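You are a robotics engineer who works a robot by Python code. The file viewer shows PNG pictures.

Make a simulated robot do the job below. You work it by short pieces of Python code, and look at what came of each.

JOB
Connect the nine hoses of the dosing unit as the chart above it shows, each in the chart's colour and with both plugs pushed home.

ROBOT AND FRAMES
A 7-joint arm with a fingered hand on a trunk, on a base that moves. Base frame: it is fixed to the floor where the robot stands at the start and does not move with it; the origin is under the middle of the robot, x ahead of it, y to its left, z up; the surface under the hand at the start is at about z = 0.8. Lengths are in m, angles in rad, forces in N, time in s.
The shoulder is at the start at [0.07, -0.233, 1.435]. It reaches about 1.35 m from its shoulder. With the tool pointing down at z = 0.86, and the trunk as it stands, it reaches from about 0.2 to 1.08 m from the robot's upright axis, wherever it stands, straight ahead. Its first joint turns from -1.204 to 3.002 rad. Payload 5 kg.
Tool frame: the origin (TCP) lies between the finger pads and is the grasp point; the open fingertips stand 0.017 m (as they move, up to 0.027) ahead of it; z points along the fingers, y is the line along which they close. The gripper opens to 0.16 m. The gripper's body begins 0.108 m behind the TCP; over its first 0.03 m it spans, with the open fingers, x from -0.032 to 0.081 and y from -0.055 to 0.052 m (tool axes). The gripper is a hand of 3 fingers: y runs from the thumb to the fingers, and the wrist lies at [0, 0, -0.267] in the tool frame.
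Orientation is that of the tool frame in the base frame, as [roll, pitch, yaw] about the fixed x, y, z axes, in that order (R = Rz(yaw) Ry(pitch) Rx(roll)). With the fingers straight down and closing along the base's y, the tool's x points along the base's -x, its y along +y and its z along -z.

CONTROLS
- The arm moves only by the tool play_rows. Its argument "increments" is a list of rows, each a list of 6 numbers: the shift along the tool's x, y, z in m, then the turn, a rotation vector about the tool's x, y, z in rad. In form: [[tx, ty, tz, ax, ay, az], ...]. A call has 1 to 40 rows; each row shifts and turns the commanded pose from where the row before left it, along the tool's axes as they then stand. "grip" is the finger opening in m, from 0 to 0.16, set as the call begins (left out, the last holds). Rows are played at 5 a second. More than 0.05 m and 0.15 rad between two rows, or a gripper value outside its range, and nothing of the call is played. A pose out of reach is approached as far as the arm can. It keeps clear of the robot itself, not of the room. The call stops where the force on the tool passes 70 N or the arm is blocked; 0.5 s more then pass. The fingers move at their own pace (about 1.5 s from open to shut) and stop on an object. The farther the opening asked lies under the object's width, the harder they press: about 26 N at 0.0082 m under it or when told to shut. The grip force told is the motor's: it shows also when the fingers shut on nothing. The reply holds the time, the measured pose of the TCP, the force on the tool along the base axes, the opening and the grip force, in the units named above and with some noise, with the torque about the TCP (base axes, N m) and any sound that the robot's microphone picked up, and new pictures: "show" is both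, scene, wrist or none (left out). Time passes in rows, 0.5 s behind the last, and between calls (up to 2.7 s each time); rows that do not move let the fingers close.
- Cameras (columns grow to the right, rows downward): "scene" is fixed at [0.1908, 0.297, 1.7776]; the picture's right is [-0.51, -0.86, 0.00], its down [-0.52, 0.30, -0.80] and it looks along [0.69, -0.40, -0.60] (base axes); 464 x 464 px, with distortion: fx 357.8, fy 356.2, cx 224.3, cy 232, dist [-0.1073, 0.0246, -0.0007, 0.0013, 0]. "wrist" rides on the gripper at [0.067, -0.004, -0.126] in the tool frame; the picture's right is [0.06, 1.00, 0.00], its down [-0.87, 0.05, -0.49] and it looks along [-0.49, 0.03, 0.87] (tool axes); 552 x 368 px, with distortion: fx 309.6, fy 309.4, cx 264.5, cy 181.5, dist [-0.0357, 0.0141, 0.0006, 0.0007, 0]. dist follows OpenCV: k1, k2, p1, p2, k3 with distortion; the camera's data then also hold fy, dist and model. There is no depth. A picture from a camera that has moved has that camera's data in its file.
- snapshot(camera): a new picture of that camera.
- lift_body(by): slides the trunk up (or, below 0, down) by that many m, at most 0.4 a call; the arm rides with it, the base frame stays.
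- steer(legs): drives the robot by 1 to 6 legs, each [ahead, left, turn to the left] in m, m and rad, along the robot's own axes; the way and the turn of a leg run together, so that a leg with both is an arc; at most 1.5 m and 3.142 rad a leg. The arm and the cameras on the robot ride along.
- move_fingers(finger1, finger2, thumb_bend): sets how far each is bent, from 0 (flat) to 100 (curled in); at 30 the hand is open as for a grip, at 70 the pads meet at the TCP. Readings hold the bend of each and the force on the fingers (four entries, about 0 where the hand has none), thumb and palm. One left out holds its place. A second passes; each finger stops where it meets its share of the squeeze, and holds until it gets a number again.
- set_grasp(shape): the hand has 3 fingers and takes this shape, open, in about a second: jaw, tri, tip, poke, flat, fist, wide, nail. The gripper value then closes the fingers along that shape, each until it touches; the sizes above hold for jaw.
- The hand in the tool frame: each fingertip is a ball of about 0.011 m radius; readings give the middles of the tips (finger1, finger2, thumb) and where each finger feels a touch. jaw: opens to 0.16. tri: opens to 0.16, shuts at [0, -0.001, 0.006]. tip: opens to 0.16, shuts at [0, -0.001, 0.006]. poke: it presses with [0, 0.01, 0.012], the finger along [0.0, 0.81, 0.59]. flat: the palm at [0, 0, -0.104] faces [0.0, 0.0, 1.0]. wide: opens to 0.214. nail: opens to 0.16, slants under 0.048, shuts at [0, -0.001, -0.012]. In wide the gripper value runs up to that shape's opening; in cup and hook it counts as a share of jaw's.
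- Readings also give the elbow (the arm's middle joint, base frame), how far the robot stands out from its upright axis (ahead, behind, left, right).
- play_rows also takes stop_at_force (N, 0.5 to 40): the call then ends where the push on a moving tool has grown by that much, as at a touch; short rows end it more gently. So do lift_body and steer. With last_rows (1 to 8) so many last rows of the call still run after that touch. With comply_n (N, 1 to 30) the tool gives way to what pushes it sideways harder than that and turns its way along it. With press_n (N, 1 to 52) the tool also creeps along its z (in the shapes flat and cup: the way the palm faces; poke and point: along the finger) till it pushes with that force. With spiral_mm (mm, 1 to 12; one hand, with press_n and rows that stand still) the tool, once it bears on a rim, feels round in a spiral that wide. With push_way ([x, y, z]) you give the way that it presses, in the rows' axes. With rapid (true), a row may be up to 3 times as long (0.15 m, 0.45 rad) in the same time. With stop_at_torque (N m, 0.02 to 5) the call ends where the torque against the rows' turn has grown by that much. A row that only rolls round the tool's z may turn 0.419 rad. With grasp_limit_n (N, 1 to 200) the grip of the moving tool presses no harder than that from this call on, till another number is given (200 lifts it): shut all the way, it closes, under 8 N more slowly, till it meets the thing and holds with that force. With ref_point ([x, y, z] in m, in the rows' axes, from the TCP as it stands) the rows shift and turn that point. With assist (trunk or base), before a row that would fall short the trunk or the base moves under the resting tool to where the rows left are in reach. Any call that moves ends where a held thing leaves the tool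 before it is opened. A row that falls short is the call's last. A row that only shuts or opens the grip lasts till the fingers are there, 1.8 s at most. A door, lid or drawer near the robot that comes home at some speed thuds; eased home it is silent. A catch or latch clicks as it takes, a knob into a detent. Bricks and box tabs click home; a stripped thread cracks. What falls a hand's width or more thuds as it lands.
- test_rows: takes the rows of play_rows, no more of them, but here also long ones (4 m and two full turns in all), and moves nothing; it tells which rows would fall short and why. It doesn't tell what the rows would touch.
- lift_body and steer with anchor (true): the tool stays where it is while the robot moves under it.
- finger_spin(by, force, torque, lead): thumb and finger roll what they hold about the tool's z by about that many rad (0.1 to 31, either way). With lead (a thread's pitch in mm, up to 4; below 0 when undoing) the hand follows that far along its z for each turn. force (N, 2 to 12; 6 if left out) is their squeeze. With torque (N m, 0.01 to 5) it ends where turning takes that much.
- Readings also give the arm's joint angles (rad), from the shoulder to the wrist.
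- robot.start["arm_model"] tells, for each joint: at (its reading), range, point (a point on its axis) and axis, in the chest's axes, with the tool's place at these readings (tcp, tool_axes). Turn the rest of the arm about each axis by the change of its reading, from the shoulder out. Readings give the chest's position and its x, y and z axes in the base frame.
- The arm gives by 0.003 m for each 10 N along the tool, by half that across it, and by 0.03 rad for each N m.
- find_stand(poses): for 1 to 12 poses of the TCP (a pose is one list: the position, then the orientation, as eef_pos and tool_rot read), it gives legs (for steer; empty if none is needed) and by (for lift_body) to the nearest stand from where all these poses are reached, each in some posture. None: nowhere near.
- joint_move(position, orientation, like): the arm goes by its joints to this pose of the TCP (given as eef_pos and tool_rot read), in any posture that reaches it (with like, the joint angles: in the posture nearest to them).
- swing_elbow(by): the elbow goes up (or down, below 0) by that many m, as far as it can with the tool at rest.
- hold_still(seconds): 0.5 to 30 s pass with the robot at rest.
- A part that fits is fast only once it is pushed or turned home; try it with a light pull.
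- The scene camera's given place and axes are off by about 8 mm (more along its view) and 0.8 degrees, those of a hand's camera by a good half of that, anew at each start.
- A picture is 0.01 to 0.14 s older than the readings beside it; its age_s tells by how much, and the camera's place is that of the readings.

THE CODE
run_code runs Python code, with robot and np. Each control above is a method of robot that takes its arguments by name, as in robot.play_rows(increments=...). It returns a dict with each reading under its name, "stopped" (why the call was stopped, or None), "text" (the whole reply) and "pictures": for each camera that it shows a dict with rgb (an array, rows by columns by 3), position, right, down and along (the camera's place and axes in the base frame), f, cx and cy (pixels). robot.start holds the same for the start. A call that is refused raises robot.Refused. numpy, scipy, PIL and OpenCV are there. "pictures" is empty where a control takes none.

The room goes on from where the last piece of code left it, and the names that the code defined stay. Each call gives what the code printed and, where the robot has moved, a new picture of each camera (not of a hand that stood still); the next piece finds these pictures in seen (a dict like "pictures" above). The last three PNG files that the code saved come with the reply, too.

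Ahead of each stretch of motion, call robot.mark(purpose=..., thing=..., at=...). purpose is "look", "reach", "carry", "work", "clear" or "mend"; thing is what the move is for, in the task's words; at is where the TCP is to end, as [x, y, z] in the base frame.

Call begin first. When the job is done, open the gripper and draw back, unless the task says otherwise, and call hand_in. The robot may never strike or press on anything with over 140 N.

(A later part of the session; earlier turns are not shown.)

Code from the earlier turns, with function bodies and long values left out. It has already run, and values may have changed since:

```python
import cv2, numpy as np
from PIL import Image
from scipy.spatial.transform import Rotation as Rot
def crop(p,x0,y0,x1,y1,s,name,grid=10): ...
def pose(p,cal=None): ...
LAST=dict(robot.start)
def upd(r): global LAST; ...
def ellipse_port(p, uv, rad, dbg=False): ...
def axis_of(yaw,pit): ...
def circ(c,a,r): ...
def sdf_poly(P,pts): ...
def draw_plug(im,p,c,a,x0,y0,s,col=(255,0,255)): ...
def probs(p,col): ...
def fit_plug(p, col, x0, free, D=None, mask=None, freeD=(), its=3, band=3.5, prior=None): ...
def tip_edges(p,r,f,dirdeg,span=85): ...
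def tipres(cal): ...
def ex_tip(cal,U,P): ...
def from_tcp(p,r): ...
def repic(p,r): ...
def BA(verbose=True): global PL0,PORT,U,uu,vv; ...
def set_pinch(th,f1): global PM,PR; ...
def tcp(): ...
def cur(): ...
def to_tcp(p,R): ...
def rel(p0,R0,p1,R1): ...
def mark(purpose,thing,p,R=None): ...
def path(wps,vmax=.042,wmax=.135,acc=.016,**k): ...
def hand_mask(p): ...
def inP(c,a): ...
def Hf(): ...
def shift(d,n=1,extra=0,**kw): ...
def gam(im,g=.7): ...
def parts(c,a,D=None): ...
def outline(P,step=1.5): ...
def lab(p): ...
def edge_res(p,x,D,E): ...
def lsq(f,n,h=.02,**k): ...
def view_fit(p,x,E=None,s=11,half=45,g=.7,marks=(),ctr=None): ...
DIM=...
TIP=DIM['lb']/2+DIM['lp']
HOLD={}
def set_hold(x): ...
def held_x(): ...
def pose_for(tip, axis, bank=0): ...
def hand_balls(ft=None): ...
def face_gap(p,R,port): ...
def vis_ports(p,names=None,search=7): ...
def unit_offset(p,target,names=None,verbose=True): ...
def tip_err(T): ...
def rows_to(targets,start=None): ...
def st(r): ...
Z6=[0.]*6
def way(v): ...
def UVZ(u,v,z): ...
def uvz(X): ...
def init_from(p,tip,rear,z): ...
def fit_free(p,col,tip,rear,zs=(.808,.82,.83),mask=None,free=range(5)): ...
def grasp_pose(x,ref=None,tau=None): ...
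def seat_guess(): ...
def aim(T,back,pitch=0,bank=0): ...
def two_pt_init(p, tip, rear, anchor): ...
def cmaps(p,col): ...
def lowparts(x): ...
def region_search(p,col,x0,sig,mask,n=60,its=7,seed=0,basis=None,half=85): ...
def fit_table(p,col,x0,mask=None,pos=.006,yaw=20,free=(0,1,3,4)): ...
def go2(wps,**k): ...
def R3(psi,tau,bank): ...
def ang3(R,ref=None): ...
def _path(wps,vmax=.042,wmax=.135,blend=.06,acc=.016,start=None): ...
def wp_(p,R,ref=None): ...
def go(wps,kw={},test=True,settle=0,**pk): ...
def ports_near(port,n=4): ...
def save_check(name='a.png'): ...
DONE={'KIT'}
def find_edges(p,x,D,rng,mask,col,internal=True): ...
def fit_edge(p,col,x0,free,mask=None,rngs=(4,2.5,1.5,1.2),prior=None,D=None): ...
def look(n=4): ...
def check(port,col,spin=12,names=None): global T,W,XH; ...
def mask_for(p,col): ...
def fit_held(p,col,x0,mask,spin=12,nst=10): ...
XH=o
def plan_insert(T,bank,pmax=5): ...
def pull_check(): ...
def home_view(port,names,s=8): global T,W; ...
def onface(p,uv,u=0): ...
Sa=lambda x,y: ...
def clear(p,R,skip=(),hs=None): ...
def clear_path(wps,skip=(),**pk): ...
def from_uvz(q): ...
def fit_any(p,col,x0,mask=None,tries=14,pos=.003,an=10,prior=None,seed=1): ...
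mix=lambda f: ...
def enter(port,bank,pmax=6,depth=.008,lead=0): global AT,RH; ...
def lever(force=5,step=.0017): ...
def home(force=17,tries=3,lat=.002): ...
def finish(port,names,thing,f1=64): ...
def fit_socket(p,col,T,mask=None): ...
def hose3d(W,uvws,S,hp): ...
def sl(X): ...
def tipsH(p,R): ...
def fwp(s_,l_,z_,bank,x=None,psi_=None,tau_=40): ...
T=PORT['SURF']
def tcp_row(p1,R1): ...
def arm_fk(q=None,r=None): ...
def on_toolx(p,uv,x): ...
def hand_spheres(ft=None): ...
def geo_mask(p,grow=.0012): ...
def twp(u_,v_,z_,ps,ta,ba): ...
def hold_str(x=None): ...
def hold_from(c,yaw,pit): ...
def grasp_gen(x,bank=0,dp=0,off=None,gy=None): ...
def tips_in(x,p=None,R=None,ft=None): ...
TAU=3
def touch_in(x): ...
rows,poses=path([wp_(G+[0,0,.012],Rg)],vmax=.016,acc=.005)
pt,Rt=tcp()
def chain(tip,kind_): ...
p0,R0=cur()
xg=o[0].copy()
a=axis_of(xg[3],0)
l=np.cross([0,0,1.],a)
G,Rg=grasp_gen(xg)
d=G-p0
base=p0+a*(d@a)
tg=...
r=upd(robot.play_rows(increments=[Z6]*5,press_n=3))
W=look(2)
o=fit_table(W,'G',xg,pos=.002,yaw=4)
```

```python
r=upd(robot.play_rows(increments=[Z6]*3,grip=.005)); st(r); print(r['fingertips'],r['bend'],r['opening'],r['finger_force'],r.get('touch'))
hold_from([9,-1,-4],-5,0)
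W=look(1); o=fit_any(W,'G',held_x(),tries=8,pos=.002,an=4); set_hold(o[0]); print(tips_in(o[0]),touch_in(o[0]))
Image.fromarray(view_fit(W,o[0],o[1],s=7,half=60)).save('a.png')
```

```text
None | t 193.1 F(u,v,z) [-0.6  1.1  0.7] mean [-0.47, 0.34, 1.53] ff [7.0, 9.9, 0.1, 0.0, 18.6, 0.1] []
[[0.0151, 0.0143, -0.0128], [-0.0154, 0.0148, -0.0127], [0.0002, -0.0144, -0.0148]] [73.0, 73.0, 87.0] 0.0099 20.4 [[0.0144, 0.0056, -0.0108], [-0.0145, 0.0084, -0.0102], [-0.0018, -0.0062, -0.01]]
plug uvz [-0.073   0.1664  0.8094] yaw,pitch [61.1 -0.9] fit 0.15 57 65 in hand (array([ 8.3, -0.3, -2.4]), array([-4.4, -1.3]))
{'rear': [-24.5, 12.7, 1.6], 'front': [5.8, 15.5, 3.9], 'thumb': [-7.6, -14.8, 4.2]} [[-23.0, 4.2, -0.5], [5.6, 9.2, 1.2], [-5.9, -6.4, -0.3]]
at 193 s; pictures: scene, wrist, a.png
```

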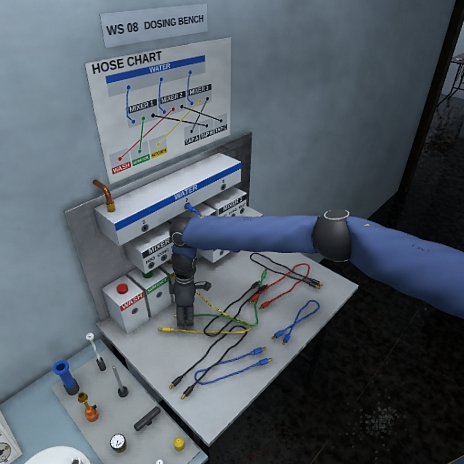

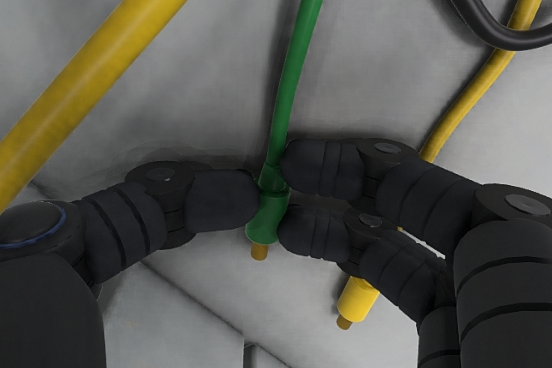

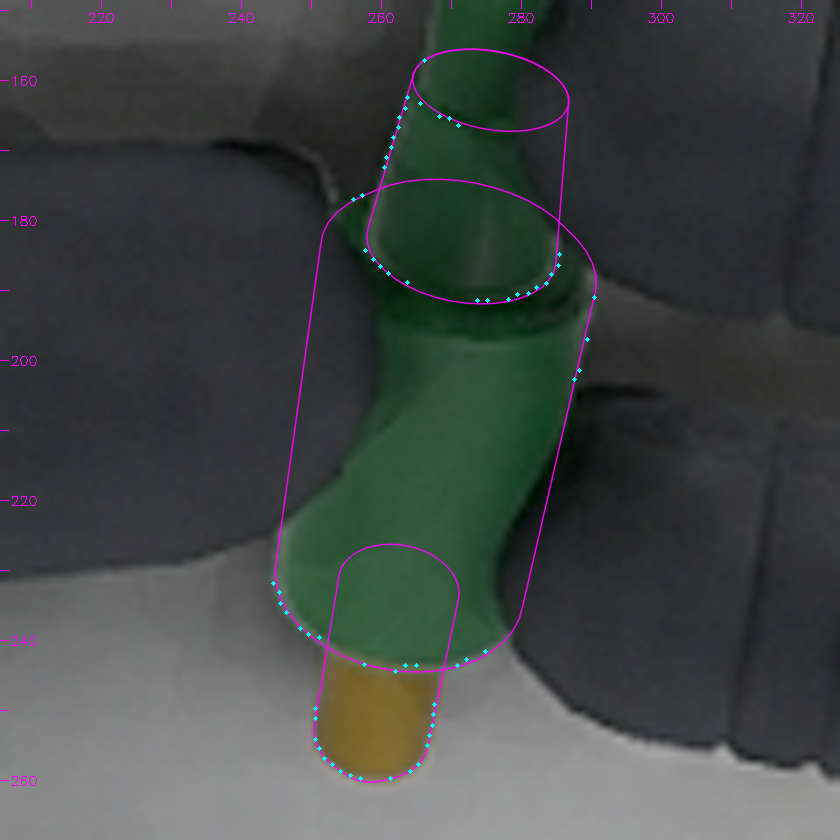

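```python
HS=hand_spheres(); GOFF=np.array([.0115,0,-.003]); GYAW=-6
def ins_pose(T,depth,bank=0,tau=8.5):
    c,(yw,pit)=hold_str(); pa=np.radians(max(0,tau-TAU+pit)); up=Rot.from_rotvec(uu*np.radians(bank)).apply([0,0,1.])
    return pose_for(T+uu*depth+up*max(depth,0)*.6*np.tan(pa),uu*np.cos(pa)+up*np.sin(pa),bank)
def fit_in(p,col,x0=None,tries=6,sp=.0015,sa=3):
    x0=held_x() if x0 is None else x0
    return fit_any(p,col,x0,tries=tries,pos=sp,an=sa,prior=lambda y:np.r_[(y[:3]-x0[:3])/.004,(y[3:]-x0[3:])/np.radians(10)])
def check(port,col,names=None,**k):
    global W,T,XH
    W=look(2); XH=fit_in(W,col,**k); set_hold(XH[0]); T=PORT[port]+unit_offset(W,port,[q for q in (names or ports_near(port,7)) if q not in DONE]); print('tip err',tip_err(T),tips_in(XH[0]))
T=PORT['SURF']+[0,0,.001]; pp,Rp=ins_pose(T,-.011); print(ang3(Rp),clear(*ins_pose(T,.0157)))
p0,R0=cur(); ps0,ta0,ba0=ang3(R0)
wps=[(p0+vv*.012-uu*.004+[0,0,.012],ps0-2,ta0,0),(UVZ(-.075,.195,.865),35,7,0),wp_(pp,Rp)]
print(clear_path(wps)); mark('carry','green hose plug to SURFACE',pp,Rp)
r=go(wps,settle=1); check('SURF','G'); save_check()
```

```text
(np.float64(20.111554175244837), np.float64(8.526604111811421), np.float64(-0.3215864620533826)) {'table': (74, 'f1'), 'unit': (-3, 'f2-SURF'), 'plugs': (34, 'th-KIT'), 'blue': (91, 'palm'), 'yel': (39, 'th')}
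(9, {'table': (8, 'f1', 0), 'unit': (18, 'th-KIT', 0), 'plugs': (6, 'th-KIT', 0), 'blue': (60, 'wrist', 0), 'yel': (7, 'th', 0)})
10 rows; err mm [-0.6 -0.2 -2. ] ang [20.3  8.7 -0.4] | None t 195.8 F [-0.7, -0.5, -0.8] ff [1.3, 3.5, 0.0, 0.0, 5.5, 0.0] 
plug uvz [-0.0391  0.1994  0.8779] yaw,pitch [16.5 12.1] fit 0.18 59 64 in hand (array([ 9.3, -1. , -6.6]), array([-3.8,  6.4]))
ports [('SURF', array([-3.3, -0.3]), 1.009, 40)] offset u,v,z [-0.3 -1.6  0.2]
tip err (array([-10.3,   1.4,  -1.3]), array([ 0.7, 12.1])) {'rear': [-24.5, 11.7, 8.1], 'front': [5.2, 17.2, 5.4], 'thumb': [-7.5, -14.8, 7.4]}
at 196 s; pictures: scene, wrist, a.png
```

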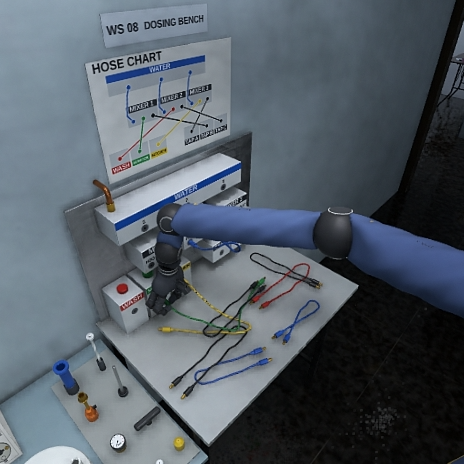

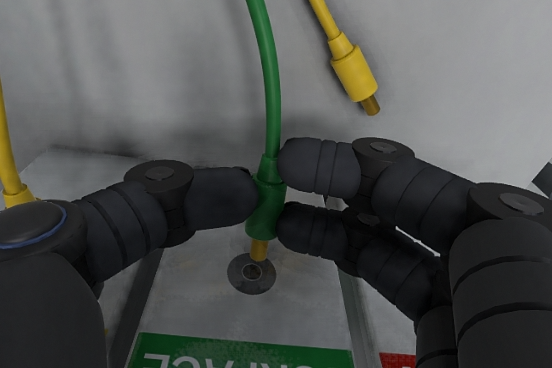

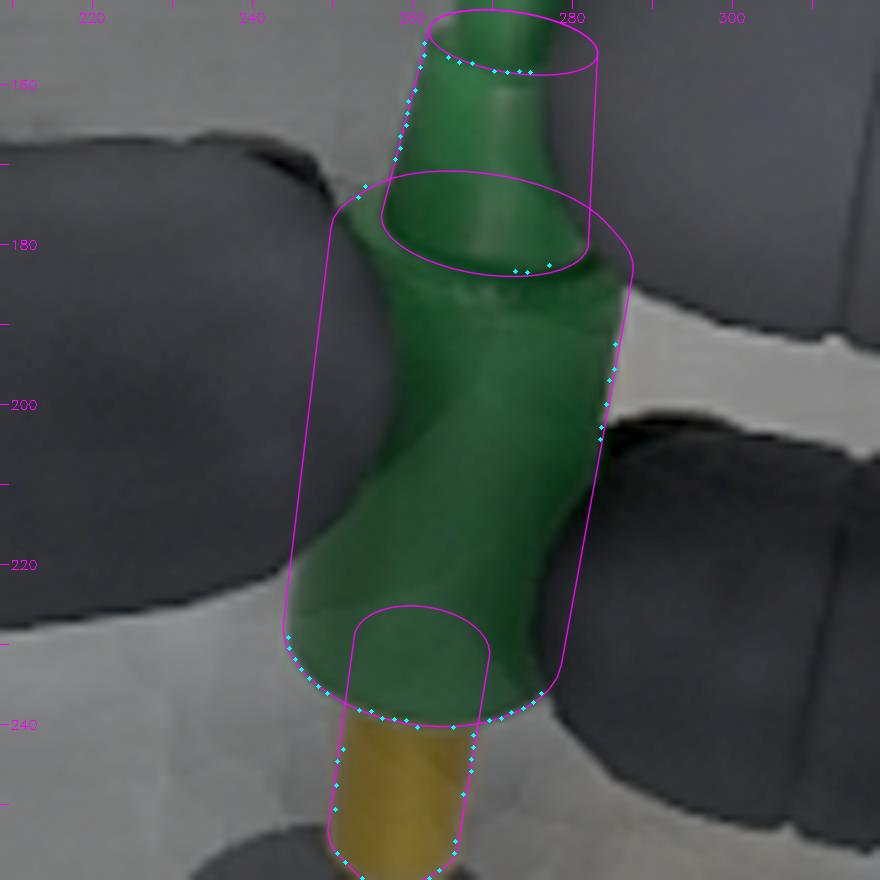

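```python
def at_pose(T,depth,f,bank,tau):
    # hand pose with that tilt; f=0: tip on the port's axis, f=1: grip point on it
    R=ins_pose(T,0,bank,tau)[1]; a=R@HOLD['a']; s_=TIP*(1-f)-.007*f
    return T+uu*(depth-(TIP-s_))-(R@HOLD['c']+a*s_),R
def enter(bank=0,depth=.0095,tau1=8.,pin=4,force=5.5):
    pit=hold_str()[1][1]; tau0=float(np.clip(TAU-pit+pin,0,tau1)); p,R=cur(); d0=tip_err(T)[0][0]/1000
    s1=min(d0+.004,-.004); q,Q=at_pose(T,s1,0,bank,tau0); dR=Rot.from_matrix(R.T@Q).as_rotvec(); n=max(1,int(np.ceil(max(np.linalg.norm(dR)/.06,np.linalg.norm(q-p)/.005))))
    tg=[(p+(q-p)*(i+1)/n,R@Rot.from_rotvec(dR*(i+1)/n).as_matrix()) for i in range(n)]
    tg+=[at_pose(T,d,0,bank,tau0) for d in np.linspace(s1,.001,max(2,int(round((.001-s1)/.0028))+1))[1:]]
    tg+=[at_pose(T,d,f,bank,tau0+(tau1-tau0)*g) for d,f,g in [(.004,.15,0),(.007,.55,.3),(depth,.9,.6)]]
    r=upd(robot.play_rows(increments=rows_to(tg),stop_at_force=force)); st(r); e=tip_err(T); print('tilt',tau0,'after entering',e); return e[0][0],r
check('SURF','G',sp=.002); im1=view_fit(W,XH[0],XH[1],s=7,half=60,marks=[T])
if XH[3]>35 and abs(hold_str()[1][1])<22:
    mark('work','green hose plug into SURFACE',*at_pose(T,.0157,1,0,8)); d,r=enter()
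    W=look(1); o=fit_socket(W,'G',T); print(tips_in(o[0]),LAST['fingertips']); im1=np.hstack([im1,view_fit(W,o[0],o[1],s=7,half=60,marks=[T])])
Image.fromarray(im1).save('a.png')
```

```text
plug uvz [-0.0384  0.1994  0.8772] yaw,pitch [16.5 14.6] fit 0.16 54 58 in hand (array([10. , -1. , -7.3]), array([-3.8,  8.9]))
ports [('SURF', array([-3.2, -0.3]), 1.01, 41)] offset u,v,z [-0.4 -1.6  0.3]
tip err (array([-9.9,  1.5, -0.8]), array([ 0.8, 14.6])) {'rear': [-24.6, 11.7, 9.9], 'front': [4.9, 17.2, 6.0], 'thumb': [-7.7, -14.8, 8.5]}
stopped in row 3: the arm was blocked (forearm on something outside); the commanded pose is now the measured one | t 197.5 F(u,v,z) [-0.3 -0.1  0. ] mean None ff [1.2, 3.3, 0.1, 0.0, 5.0, 0.0] []
tilt 0.0 after entering (array([-7.4,  1.4, -2.1]), array([ 0.4, 10. ]))
gap mm 12.0 angles [-2.6 -1.1] 0.27 22 27 in hand (array([20.8, -1.6,  0.1]), array([-6.7, -2.2]))
{'rear': [-37.2, 9.8, -2.9], 'front': [-8.0, 16.5, -0.2], 'thumb': [-18.7, -17.2, -0.5]} [[0.0151, 0.0124, -0.012], [-0.0148, 0.0157, -0.012], [-0.0003, -0.0165, -0.0127]]
at 197 s; pictures: scene, wrist, a.png
```

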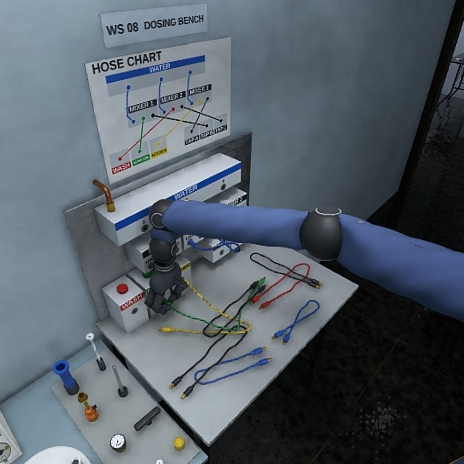

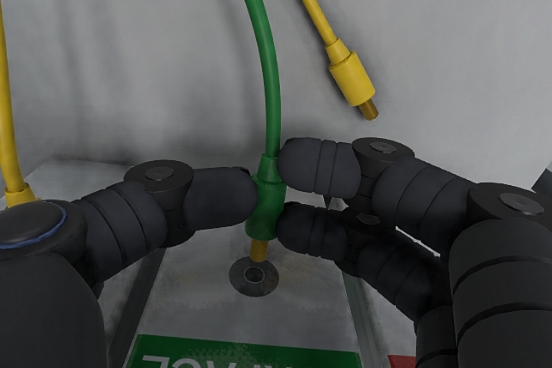

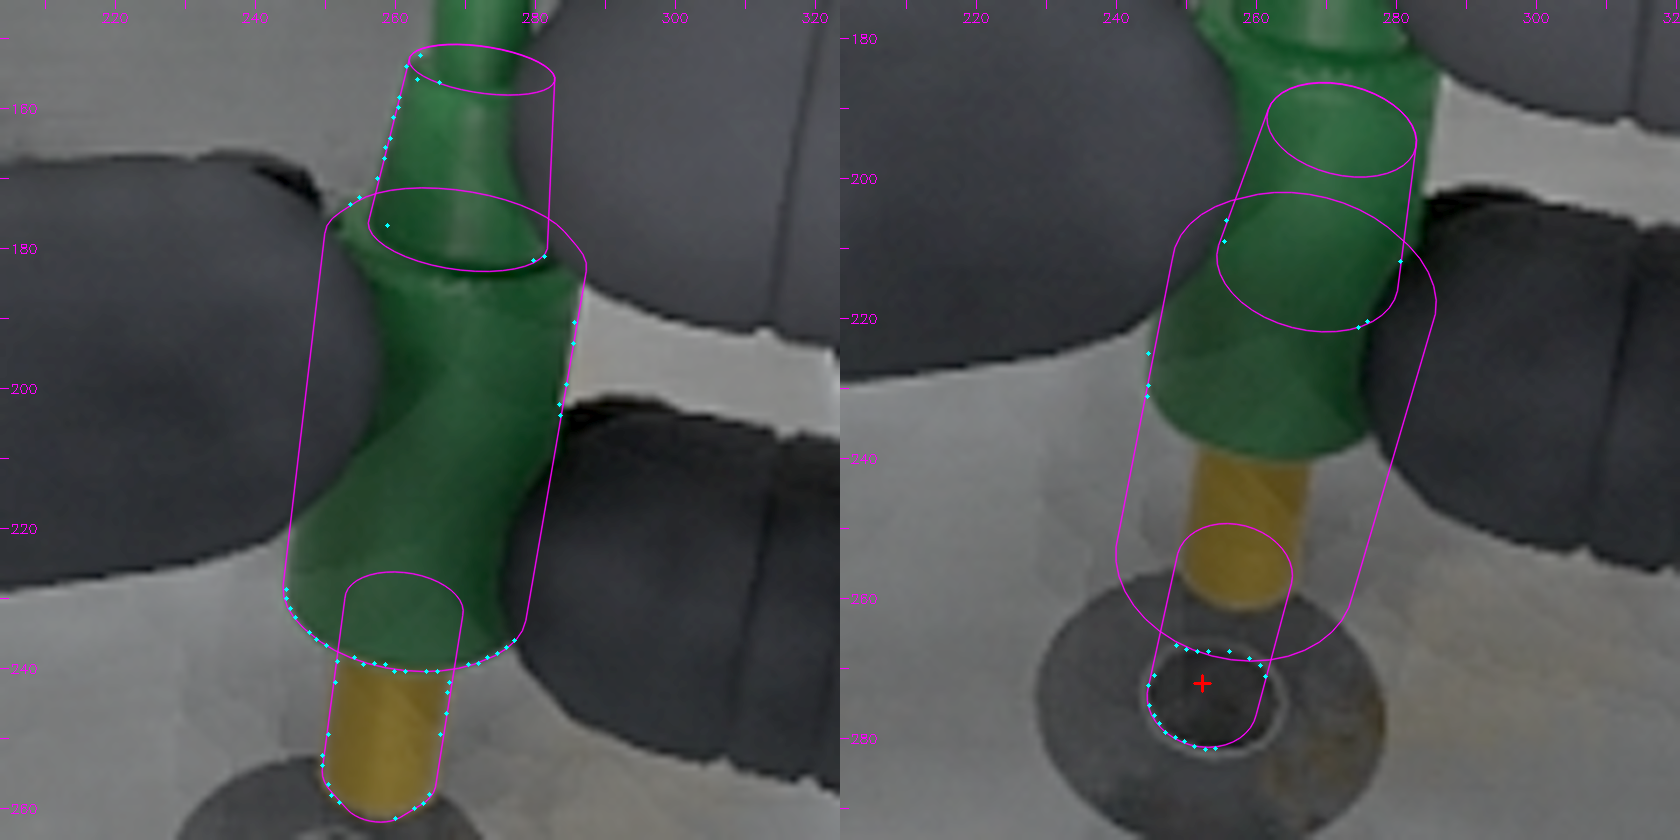

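```python
J,_=arm_fk(); print('at block',[uvz(x) for x in J[3:]],uvz(tcp()[0]),ang3(cur()[1]),LAST['joint angles'])
def enter(bank=0,depth=.0095,tau0=8.,tau1=12.,force=5.5):
    p,R=cur(); d0=tip_err(T)[0][0]/1000
    s1=min(d0+.003,-.004); q,Q=at_pose(T,s1,0,bank,tau0); dR=Rot.from_matrix(R.T@Q).as_rotvec(); n=max(1,int(np.ceil(max(np.linalg.norm(dR)/.06,np.linalg.norm(q-p)/.005))))
    tg=[(p+(q-p)*(i+1)/n,R@Rot.from_rotvec(dR*(i+1)/n).as_matrix()) for i in range(n)]
    tg+=[at_pose(T,d,0,bank,tau0) for d in np.linspace(s1,.001,max(2,int(round((.001-s1)/.0028))+1))[1:]]
    tg+=[at_pose(T,d,f,bank,tau0+(tau1-tau0)*g) for d,f,g in [(.0035,.08,0),(.0055,.35,.3),(.0075,.7,.6),(depth,.95,.9)]]
    r=upd(robot.play_rows(increments=rows_to(tg),stop_at_force=force)); st(r); e=tip_err(T); print('after entering',e); return e[0][0],r
check('SURF','G',sp=.002); im1=view_fit(W,XH[0],XH[1],s=7,half=60,marks=[T],ctr=(260,230))
if XH[3]>35 and abs(hold_str()[1][1])<18:
    d,r=enter(tau0=8.5,tau1=13)
    W=look(1); o=fit_socket(W,'G',T); print(tips_in(o[0]),LAST['fingertips']); im1=np.hstack([im1,view_fit(W,o[0],o[1],s=7,half=60,marks=[T],ctr=(260,220))])
    J,_=arm_fk(); print([uvz(x) for x in J[3:]],ang3(cur()[1]))
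Image.fromarray(im1).save('a.png')
```

```text
at block [array([-0.4571,  0.0286,  1.2952]), array([-0.0648,  0.1827,  1.2342]), array([-0.0684,  0.2061,  1.143 ]), array([-0.0642,  0.2058,  1.0881]), array([-0.0481,  0.2046,  0.877 ])] [-0.0457  0.1999  0.8728] (np.float64(19.769704993867954), np.float64(4.125414625586216), np.float64(-0.433899881460222)) [1.311, 0.044, -1.468, 0.778, -1.375, -0.281, 0.342]
plug uvz [-0.036   0.1996  0.8777] yaw,pitch [16.1 10.1] fit 0.14 58 60 in hand (array([10.4, -1. , -7.7]), array([-3.7,  8.9]))
ports [('SURF', array([-1.8,  2.3]), 1.014, 41)] offset u,v,z [ 0.1 -0.8  1.4]
tip err (array([-7.5,  0.6, -3.6]), array([ 0.4, 10.1])) {'rear': [-25.0, 11.7, 10.4], 'front': [4.5, 17.0, 7.3], 'thumb': [-7.8, -16.1, 9.4]}
None | t 199.5 F(u,v,z) [-3.4 -0.7 -1.1] mean None ff [3.9, 3.1, 0.0, 0.0, 4.8, 0.0] []
after entering (array([ 5.3,  0.1, 10.7]), array([-0.3, 18.4]))
gap mm 11.9 angles [1.4 7.4] 0.29 18 29 in hand (array([  6.7,  -1.5, -12.1]), array([-1.9, -2. ]))
{'rear': [-22.5, 13.3, 9.9], 'front': [7.1, 17.9, 11.9], 'thumb': [-6.3, -15.1, 12.3]} [[0.0151, 0.0124, -0.012], [-0.0148, 0.016, -0.0115], [-0.0003, -0.0165, -0.0127]]
[array([-0.4722, -0.0154,  1.287 ]), array([-0.0954,  0.1765,  1.2362]), array([-0.0917,  0.2069,  1.1471]), array([-0.0797,  0.2065,  1.0934]), array([-0.0334,  0.2047,  0.8868])] (np.float64(18.95469000557782), np.float64(12.377744762492611), np.float64(-0.9845594799262076))
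at 200 s; pictures: scene, wrist, a.png
```

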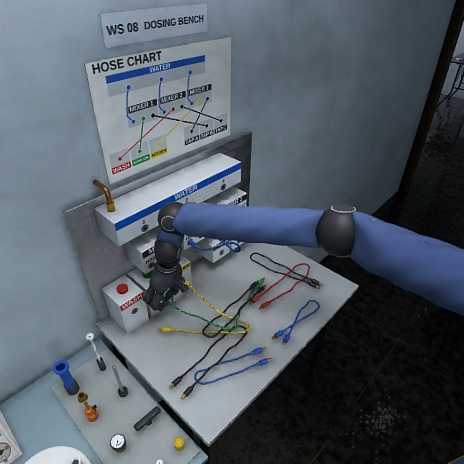

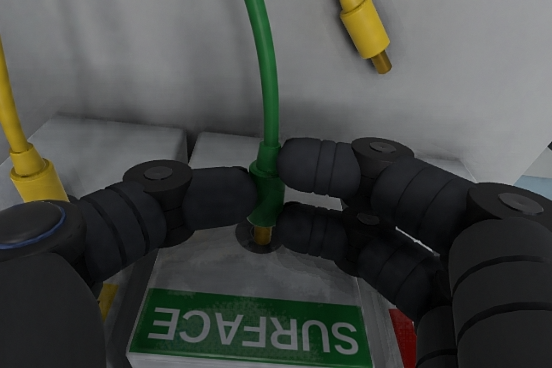

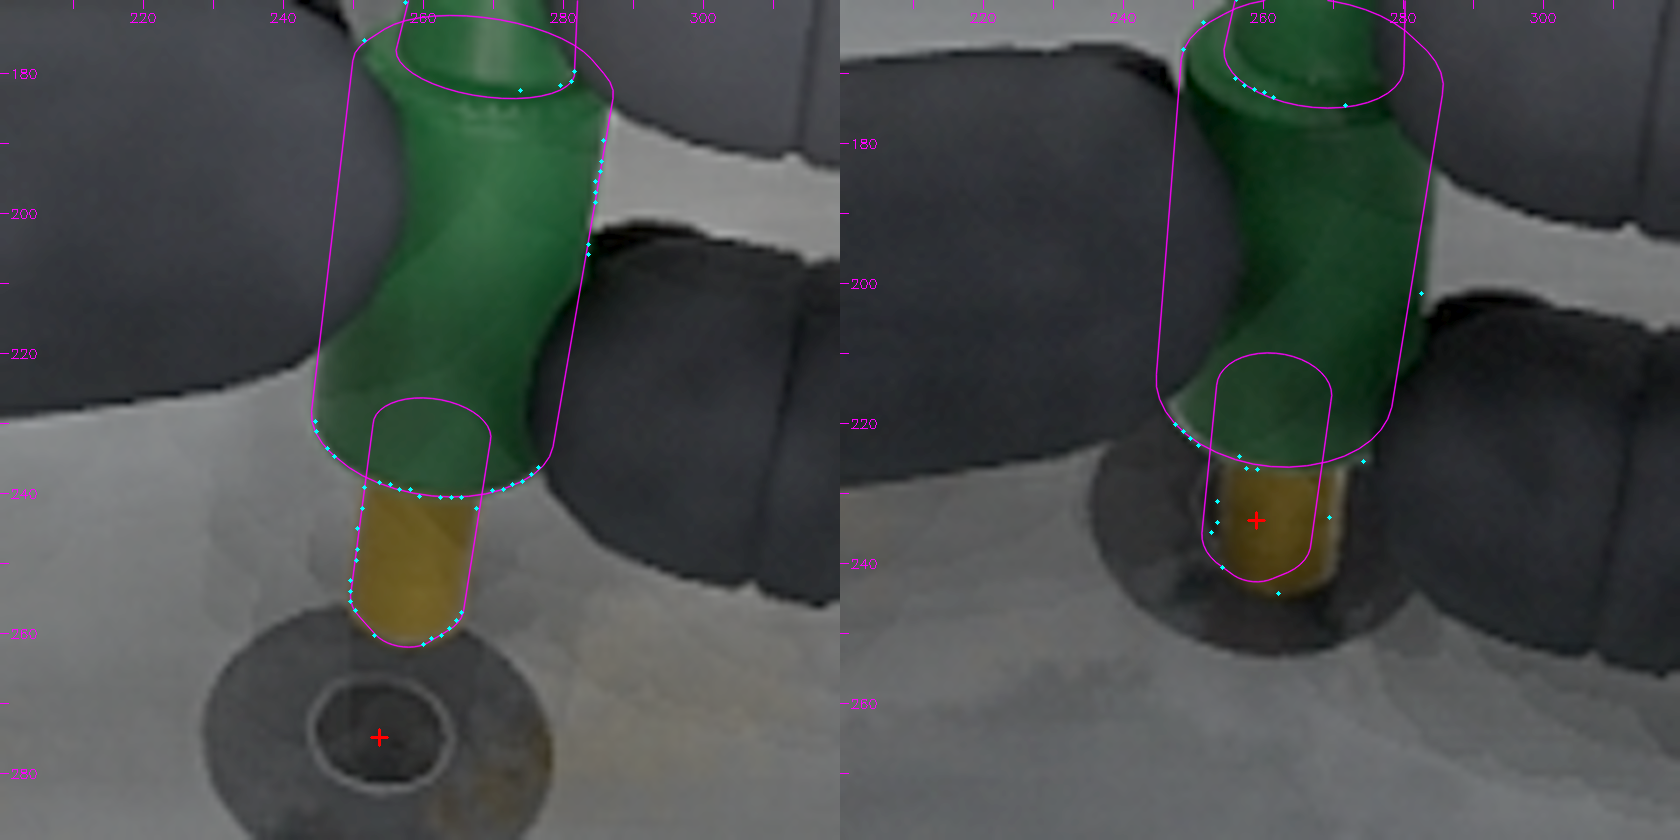

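```python
p,R=cur(); d=np.array([0,0,.004])+vv*.0008
r=upd(robot.play_rows(increments=rows_to([(p+d*(i+1)/2,R) for i in range(2)])+[Z6]*3,press_n=4,push_way=way(uu))); st(r); print(((cur()[0]-p)@np.stack([uu,vv,[0,0,1]],1)*1000).round(1),r.get('touch'),r['fingertips'])
W=look(1); T=PORT['SURF']+unit_offset(W,'SURF',['SURF']); o=fit_socket(W,'G',T); print(tips_in(o[0]))
Image.fromarray(view_fit(W,o[0],o[1],s=7,half=60,marks=[T],ctr=(260,200))).save('a.png')
```

```text
None | t 200.8 F(u,v,z) [-5.3  0.  -1.7] mean [-4.07, -1.15, -1.72] ff [6.5, 2.3, 0.1, 0.0, 4.1, 0.0] []
[ 0.3 -0.5  3.3] [[0.0092, 0.0059, -0.0026], [-0.0106, 0.0082, -0.0015], [-0.0038, -0.0064, -0.0028]] [[0.0151, 0.0124, -0.012], [-0.0148, 0.016, -0.0115], [-0.0003, -0.0165, -0.0127]]
ports [('SURF', array([-2.7,  0.3]), 1.01, 19)] offset u,v,z [ 0.  -1.3  0.3]
gap mm 9.9 angles [0.6 0.7] 0.23 21 28 in hand (array([  8.1,  -1.2, -13.7]), array([-2.7, -8.7]))
{'rear': [-25.3, 12.6, 8.6], 'front': [3.8, 17.6, 14.1], 'thumb': [-9.1, -15.5, 12.8]}
at 201 s; pictures: scene, wrist, a.png
```

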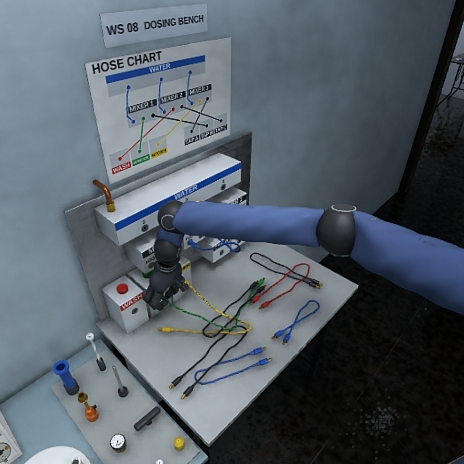

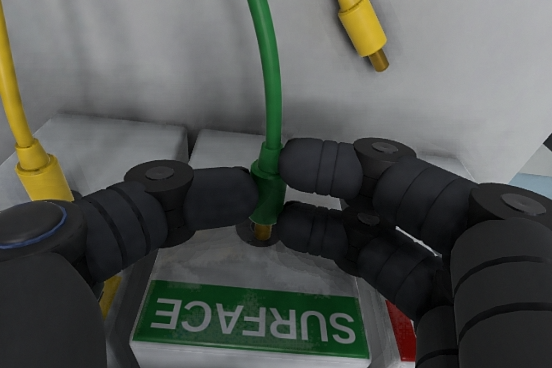

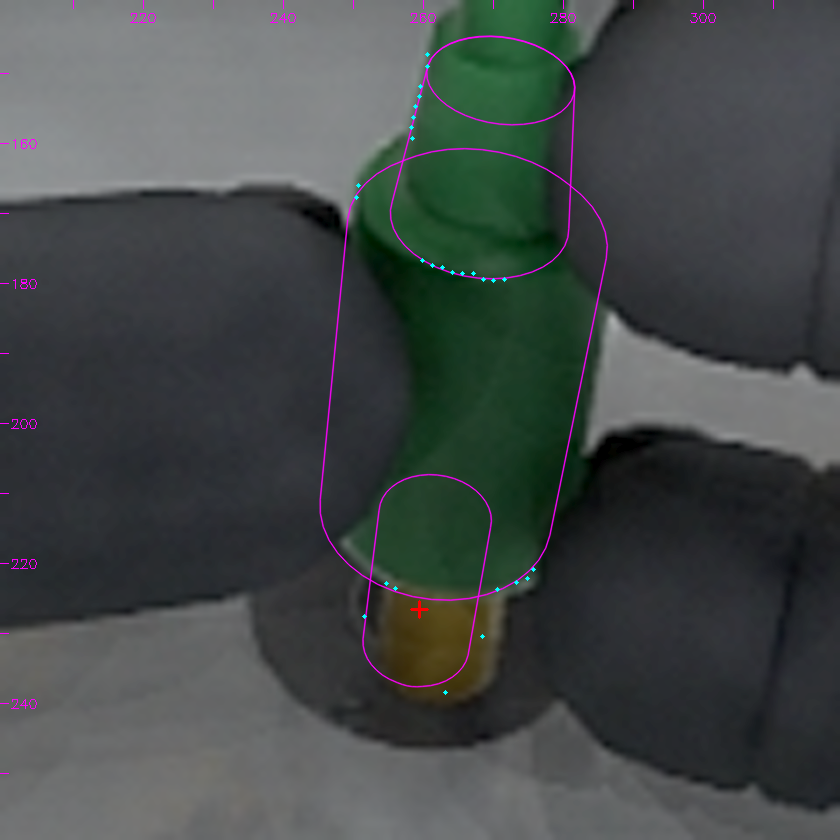

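```python
pt,Rt=tcp(); print([uvz(pt+Rt@np.array(t)) for t in LAST['touch']],uvz(T))
W=look(2); ims=[]
for gap,pi_ in((.0127,0),(.0127,8)):
    a=axis_of(U[2],np.radians(pi_)); x0=np.r_[T+vv*.001-a*(gap+DIM['lb']/2),U[2],np.radians(pi_)]
    o=fit_any(W,'G',x0,tries=8,pos=.001,an=3); x=o[0]; a=axis_of(*x[3:]); e=x[:3]+a*TIP-T; print('tip',(np.array([e@uu,e@vv,e[2]])*1000).round(1)); ims.append(view_fit(W,o[0],o[1],s=7,half=60,marks=[T],ctr=(260,190)))
Image.fromarray(np.hstack(ims)).save('a.png')
```

```text
[array([-0.0407,  0.2047,  0.8855]), array([-0.0212,  0.2081,  0.8886]), array([-0.0273,  0.1931,  0.8886])] [-0.0002  0.1986  0.8853]
plug uvz [-0.027   0.1991  0.8872] yaw,pitch [17.5  5.5] fit 0.15 55 61 in hand (array([  4.8,  -0.4, -10.9]), array([-1.6, -3.9]))
tip [1.9 1.4 4.7]
plug uvz [-0.0269  0.1991  0.8872] yaw,pitch [17.5  5.5] fit 0.15 54 60 in hand (array([  4.8,  -0.5, -11. ]), array([-1.6, -3.9]))
tip [2.  1.3 4.6]
at 201 s; pictures: a.png
```

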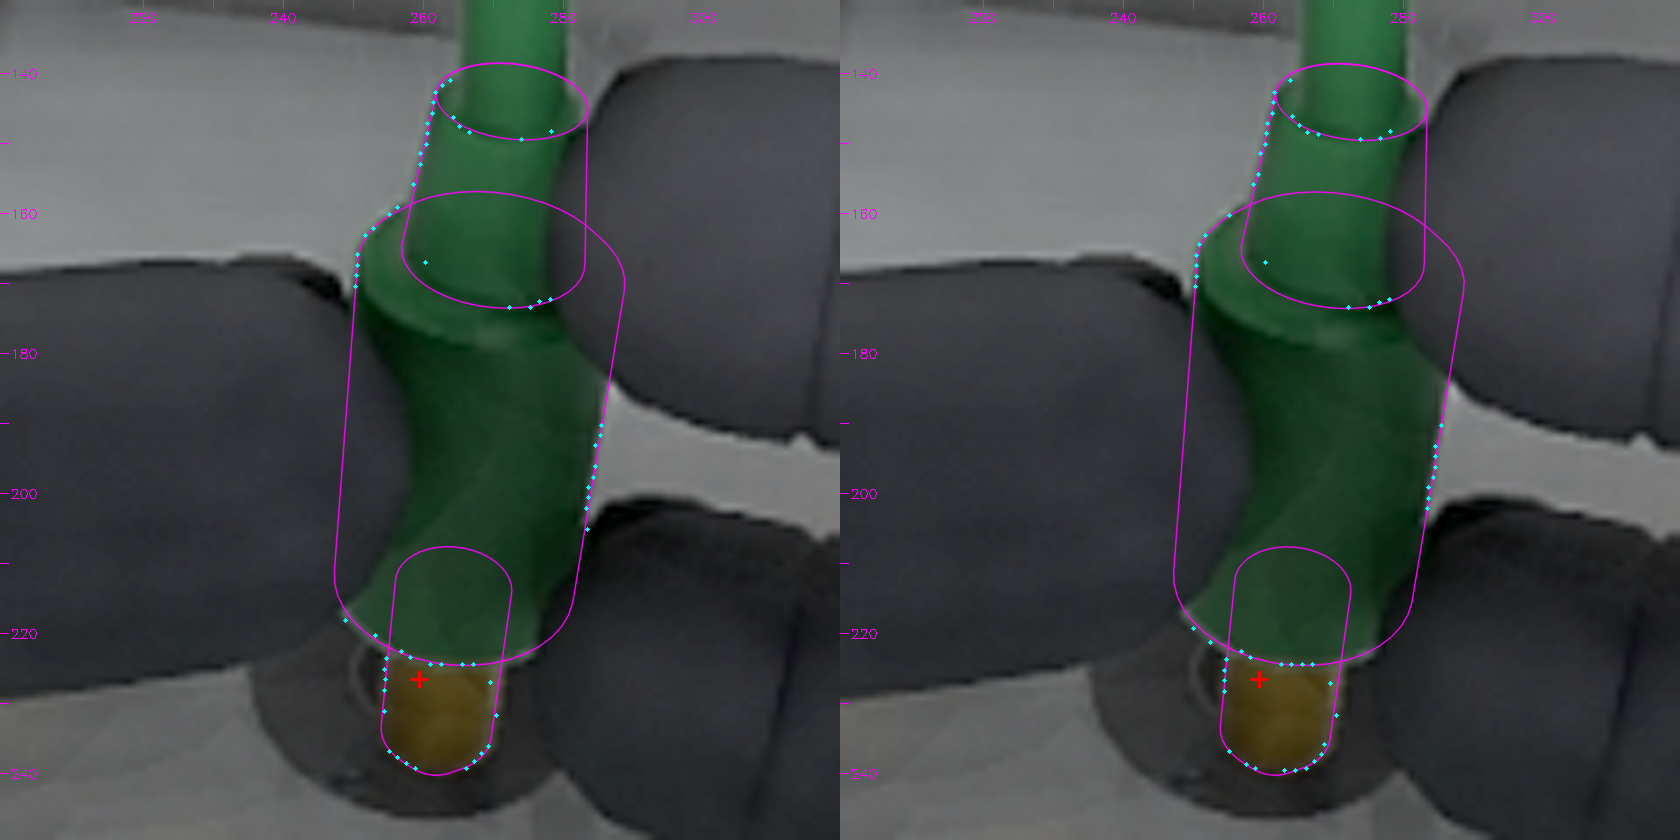

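```python
DS=.98
def near(p,x):
    t=pose(p)[1]; y=np.array(x,float); y[:3]=t+(y[:3]-t)*DS; return y
def far(p,x):
    t=pose(p)[1]; y=np.array(x,float); y[:3]=t+(y[:3]-t)/DS; return y
def check(port,col,names=None,keepT=False,**k):
    global W,T,XH
    W=look(2); XH=fit_in(W,col,far(W,held_x()),**k); set_hold(near(W,XH[0]))
    if not keepT: T=PORT[port]+unit_offset(W,port,[q for q in (names or ports_near(port,7)) if q not in DONE])
    print('tip err',tip_err(T),tips_in(held_x()))
set_hold(near(W,o[0])); print(tip_err(T))
p,R=cur(); d=-uu*.002-vv*.0012+[0,0,-.0047]
r=upd(robot.play_rows(increments=rows_to([(p-uu*.002+[0,0,-.001],R),(p+d,R)]))); st(r); print(((cur()[0]-p)@np.stack([uu,vv,[0,0,1]],1)*1000).round(1))
check('SURF','G',keepT=True); Image.fromarray(view_fit(W,XH[0],XH[1],s=9,half=50,marks=[T],ctr=(260,210))).save('a.png')
```

```text
(array([0.1, 1.1, 6.6]), array([1.7, 5.5]))
None | t 201.5 F(u,v,z) [ 0.5 -0.5 -0.6] mean None ff [1.5, 3.1, 0.1, 0.0, 3.6, 0.1] []
[-0.3 -1.4 -5.8]
plug uvz [-0.0274  0.1978  0.8819] yaw,pitch [17.6  8.7] fit 0.23 50 54 in hand (array([  4.7,  -0.4, -10.5]), array([-1.5, -0.7]))
tip err (array([-0.5, -0.1,  2.8]), array([1.8, 8.7])) {'rear': [-18.7, 12.5, 6.6], 'front': [11.1, 16.9, 8.0], 'thumb': [-3.5, -14.3, 9.2]}
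at 202 s; pictures: scene, wrist, a.png
```

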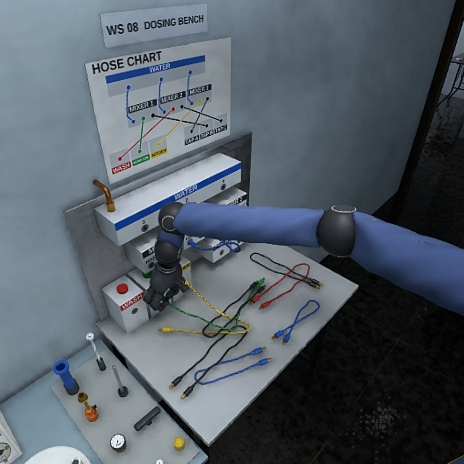

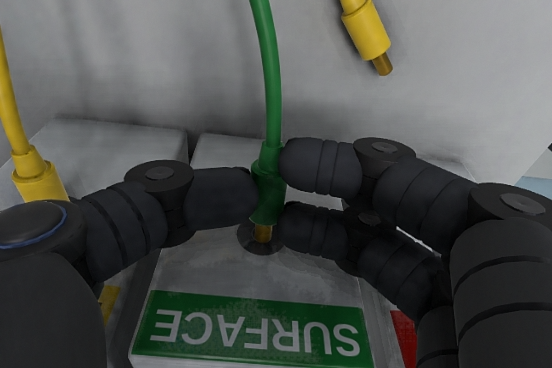

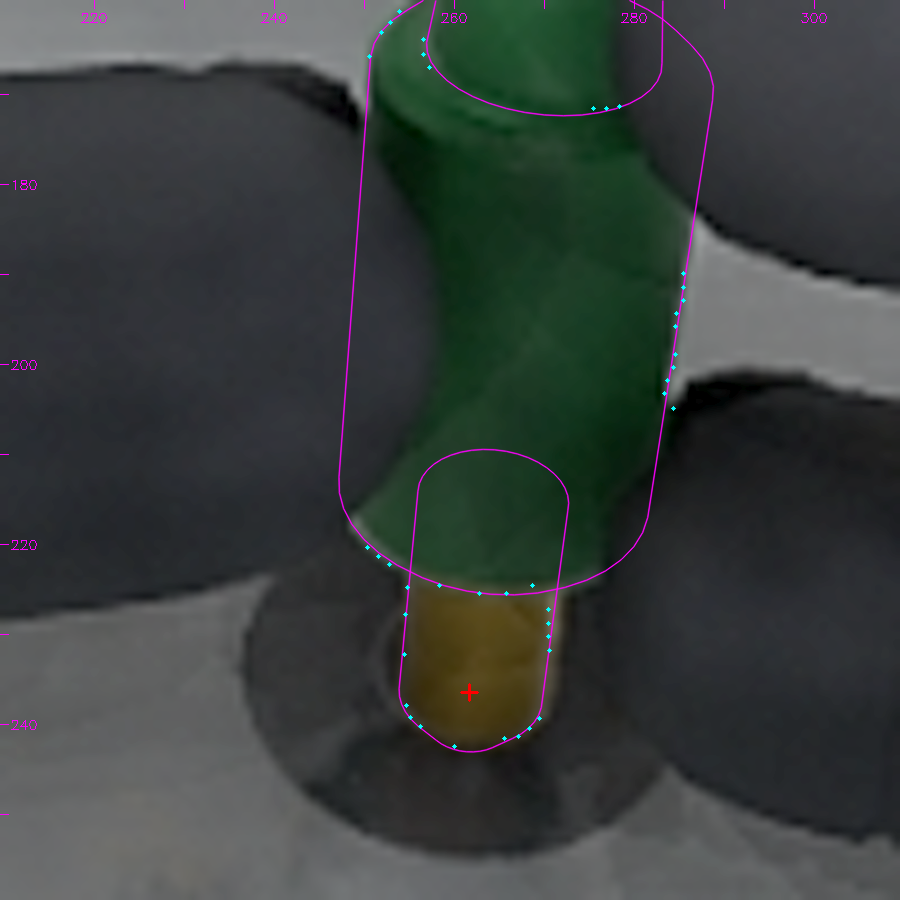

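```python
p,R=cur(); d=np.array([0,0,-.0036])
r=upd(robot.play_rows(increments=rows_to([(p+d,R)]))); st(r); print(((cur()[0]-p)@np.stack([uu,vv,[0,0,1]],1)*1000).round(1))
check('SURF','G',names=['SURF']); Image.fromarray(view_fit(W,XH[0],XH[1],s=9,half=50,marks=[T],ctr=(260,220),g=.5)).save('a.png')
```

```text
None | t 202.1 F(u,v,z) [-0.3  0.6 -0.8] mean None ff [1.6, 3.1, 0.0, 0.0, 3.7, 0.0] []
[-0.1 -1.3 -1.5]
plug uvz [-0.0274  0.1966  0.8801] yaw,pitch [17.9  8.6] fit 0.16 49 57 in hand (array([  4.9,  -0.3, -10.7]), array([-1.4, -0.7]))
ports [('SURF', array([-4. ,  3.1]), 1.004, 28)] offset u,v,z [ 1.3 -1.7  1. ]
tip err (array([-1.8, -0.8,  0.4]), array([2.1, 8.6])) {'rear': [-18.8, 12.5, 6.8], 'front': [11.0, 16.8, 8.2], 'thumb': [-3.6, -14.4, 9.5]}
at 202 s; pictures: scene, wrist, a.png
```

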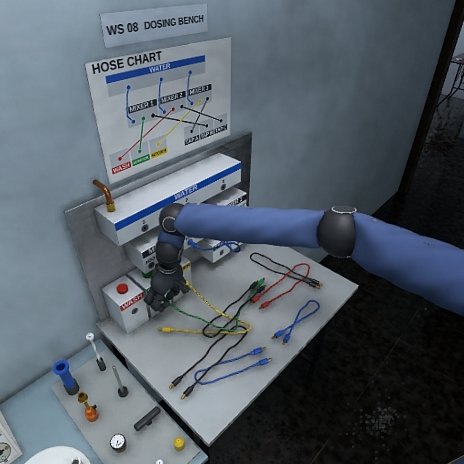

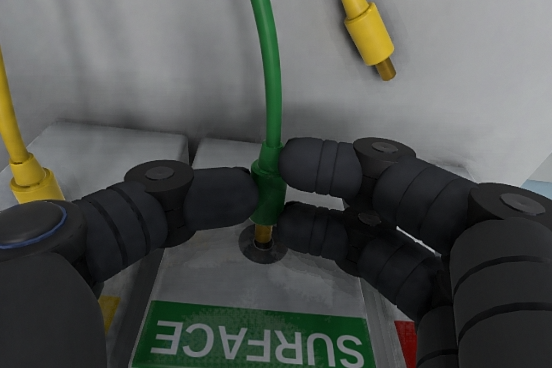

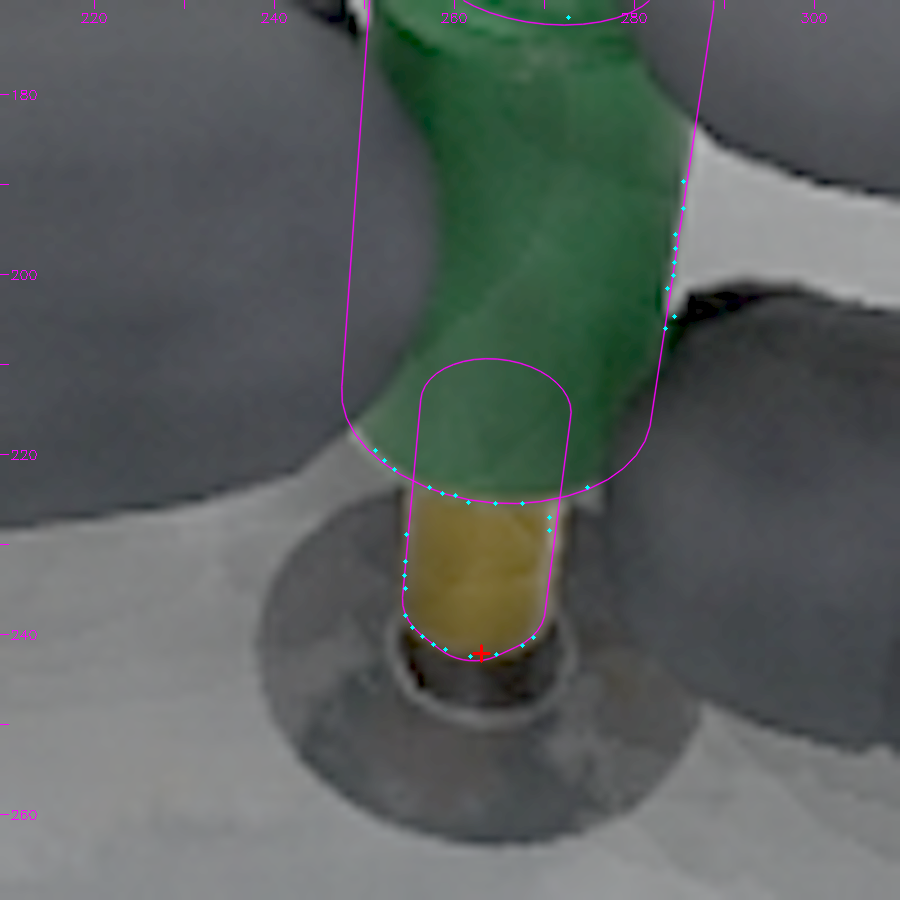

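```python
p,R=cur(); tg=[(p+uu*a_/1000+vv*b_/1000+np.array([0,0,c_/1000]),R) for a_,b_,c_ in [(2.5,.6,0),(5,.7,0),(7,.9,.8),(9,1.1,2.3),(10.5,1.2,3.6)]]
r=upd(robot.play_rows(increments=rows_to(tg),stop_at_force=4.5)); st(r); print(((cur()[0]-p)@np.stack([uu,vv,[0,0,1]],1)*1000).round(1),r.get('touch'))
check('SURF','G',keepT=True); Image.fromarray(view_fit(W,XH[0],XH[1],s=9,half=50,marks=[T],ctr=(260,200),g=.5)).save('a.png')
```

```text
stopped in row 4: the force on the tool changed by as much as was asked; the commanded pose now lies on the row's line, as far along as the tool got | t 203.5 F(u,v,z) [ 0.2 -1.4  0.2] mean None ff [1.6, 3.4, 0.1, 0.0, 5.8, 0.0] []
[3.6 1.6 0.1] [[0.0091, 0.0061, -0.0022], [-0.0101, 0.0075, -0.0022], [-0.0044, -0.0081, -0.0028]]
plug uvz [-0.0249  0.1979  0.8813] yaw,pitch [17.7  7.4] fit 0.24 56 66 in hand (array([ 3.9, -0.5, -9.4]), array([-1.5, -2. ]))
tip err (array([0.7, 0.4, 1. ]), array([1.9, 7.4])) {'rear': [-18.0, 12.6, 5.2], 'front': [11.7, 17.1, 7.2], 'thumb': [-2.2, -15.8, 7.9]}
at 204 s; pictures: scene, wrist, a.png
```

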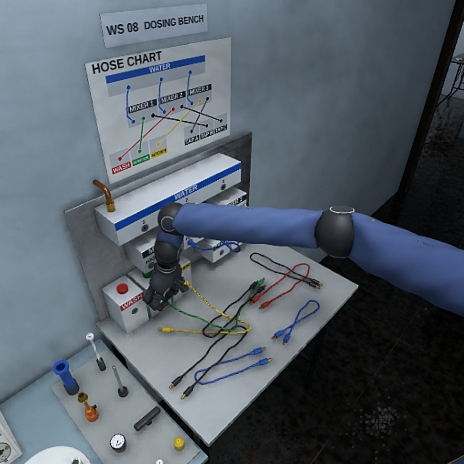

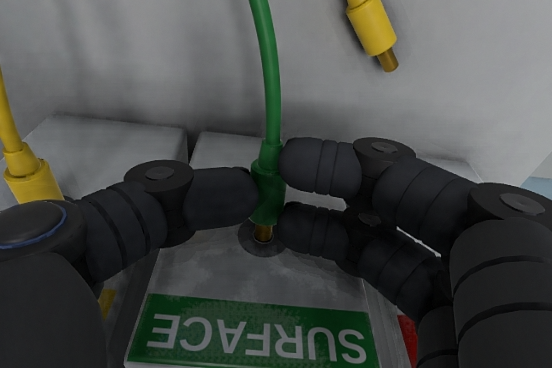

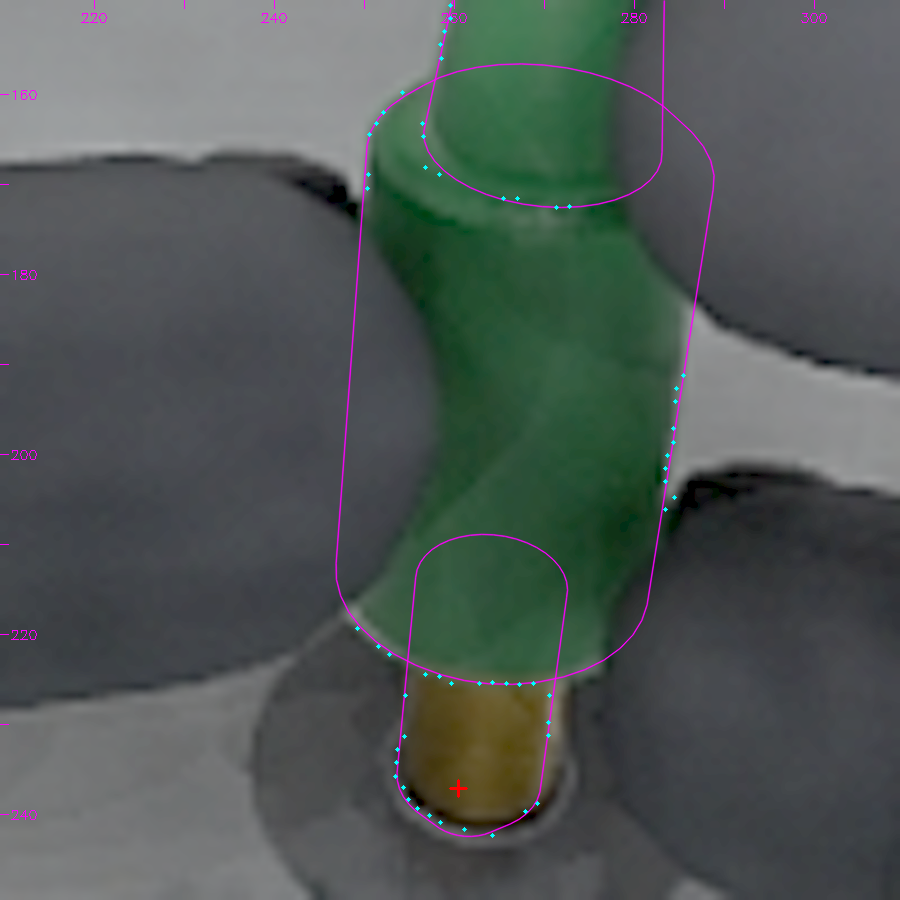

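```python
p,R=cur(); tg=[(p+np.array([0,0,c_/1000])+vv*b_/1000,R) for b_,c_ in [(0,0),(.2,1.2),(.4,2.4),(.6,3.6)]]
r=upd(robot.play_rows(increments=rows_to(tg)+[Z6]*3,press_n=3,push_way=way(uu))); st(r); print(((cur()[0]-p)@np.stack([uu,vv,[0,0,1]],1)*1000).round(1),r.get('touch'))
W=look(2); T=PORT['SURF']+unit_offset(W,'SURF',['SURF']); o=fit_socket(W,'G',T); print(tips_in(o[0]))
Image.fromarray(view_fit(W,o[0],o[1],s=8,half=60,marks=[T],ctr=(260,200),g=.5)).save('a.png')
```

```text
None | t 205.1 F(u,v,z) [-3.1 -1.4 -2.4] mean [-2.02, -2.29, -1.65] ff [4.5, 2.7, 0.1, 0.0, 6.0, 0.1] []
[0.4 1.1 3.4] [[0.01, 0.0059, -0.0025], [-0.0089, 0.0082, -0.0026], [-0.006, -0.0081, -0.0008]]
ports [('SURF', array([-0.7,  3.4]), 1.02, 21)] offset u,v,z [ 0.4 -0.2  1.8]
gap mm 12.7 angles [1.8 3.1] 0.15 47 55 in hand (array([ 2.8, -0.7, -8.6]), array([-1.6, -6.2]))
{'rear': [-18.9, 12.6, 5.2], 'front': [10.6, 17.1, 9.4], 'thumb': [-3.3, -15.8, 9.0]}
at 205 s; pictures: scene, wrist, a.png
```

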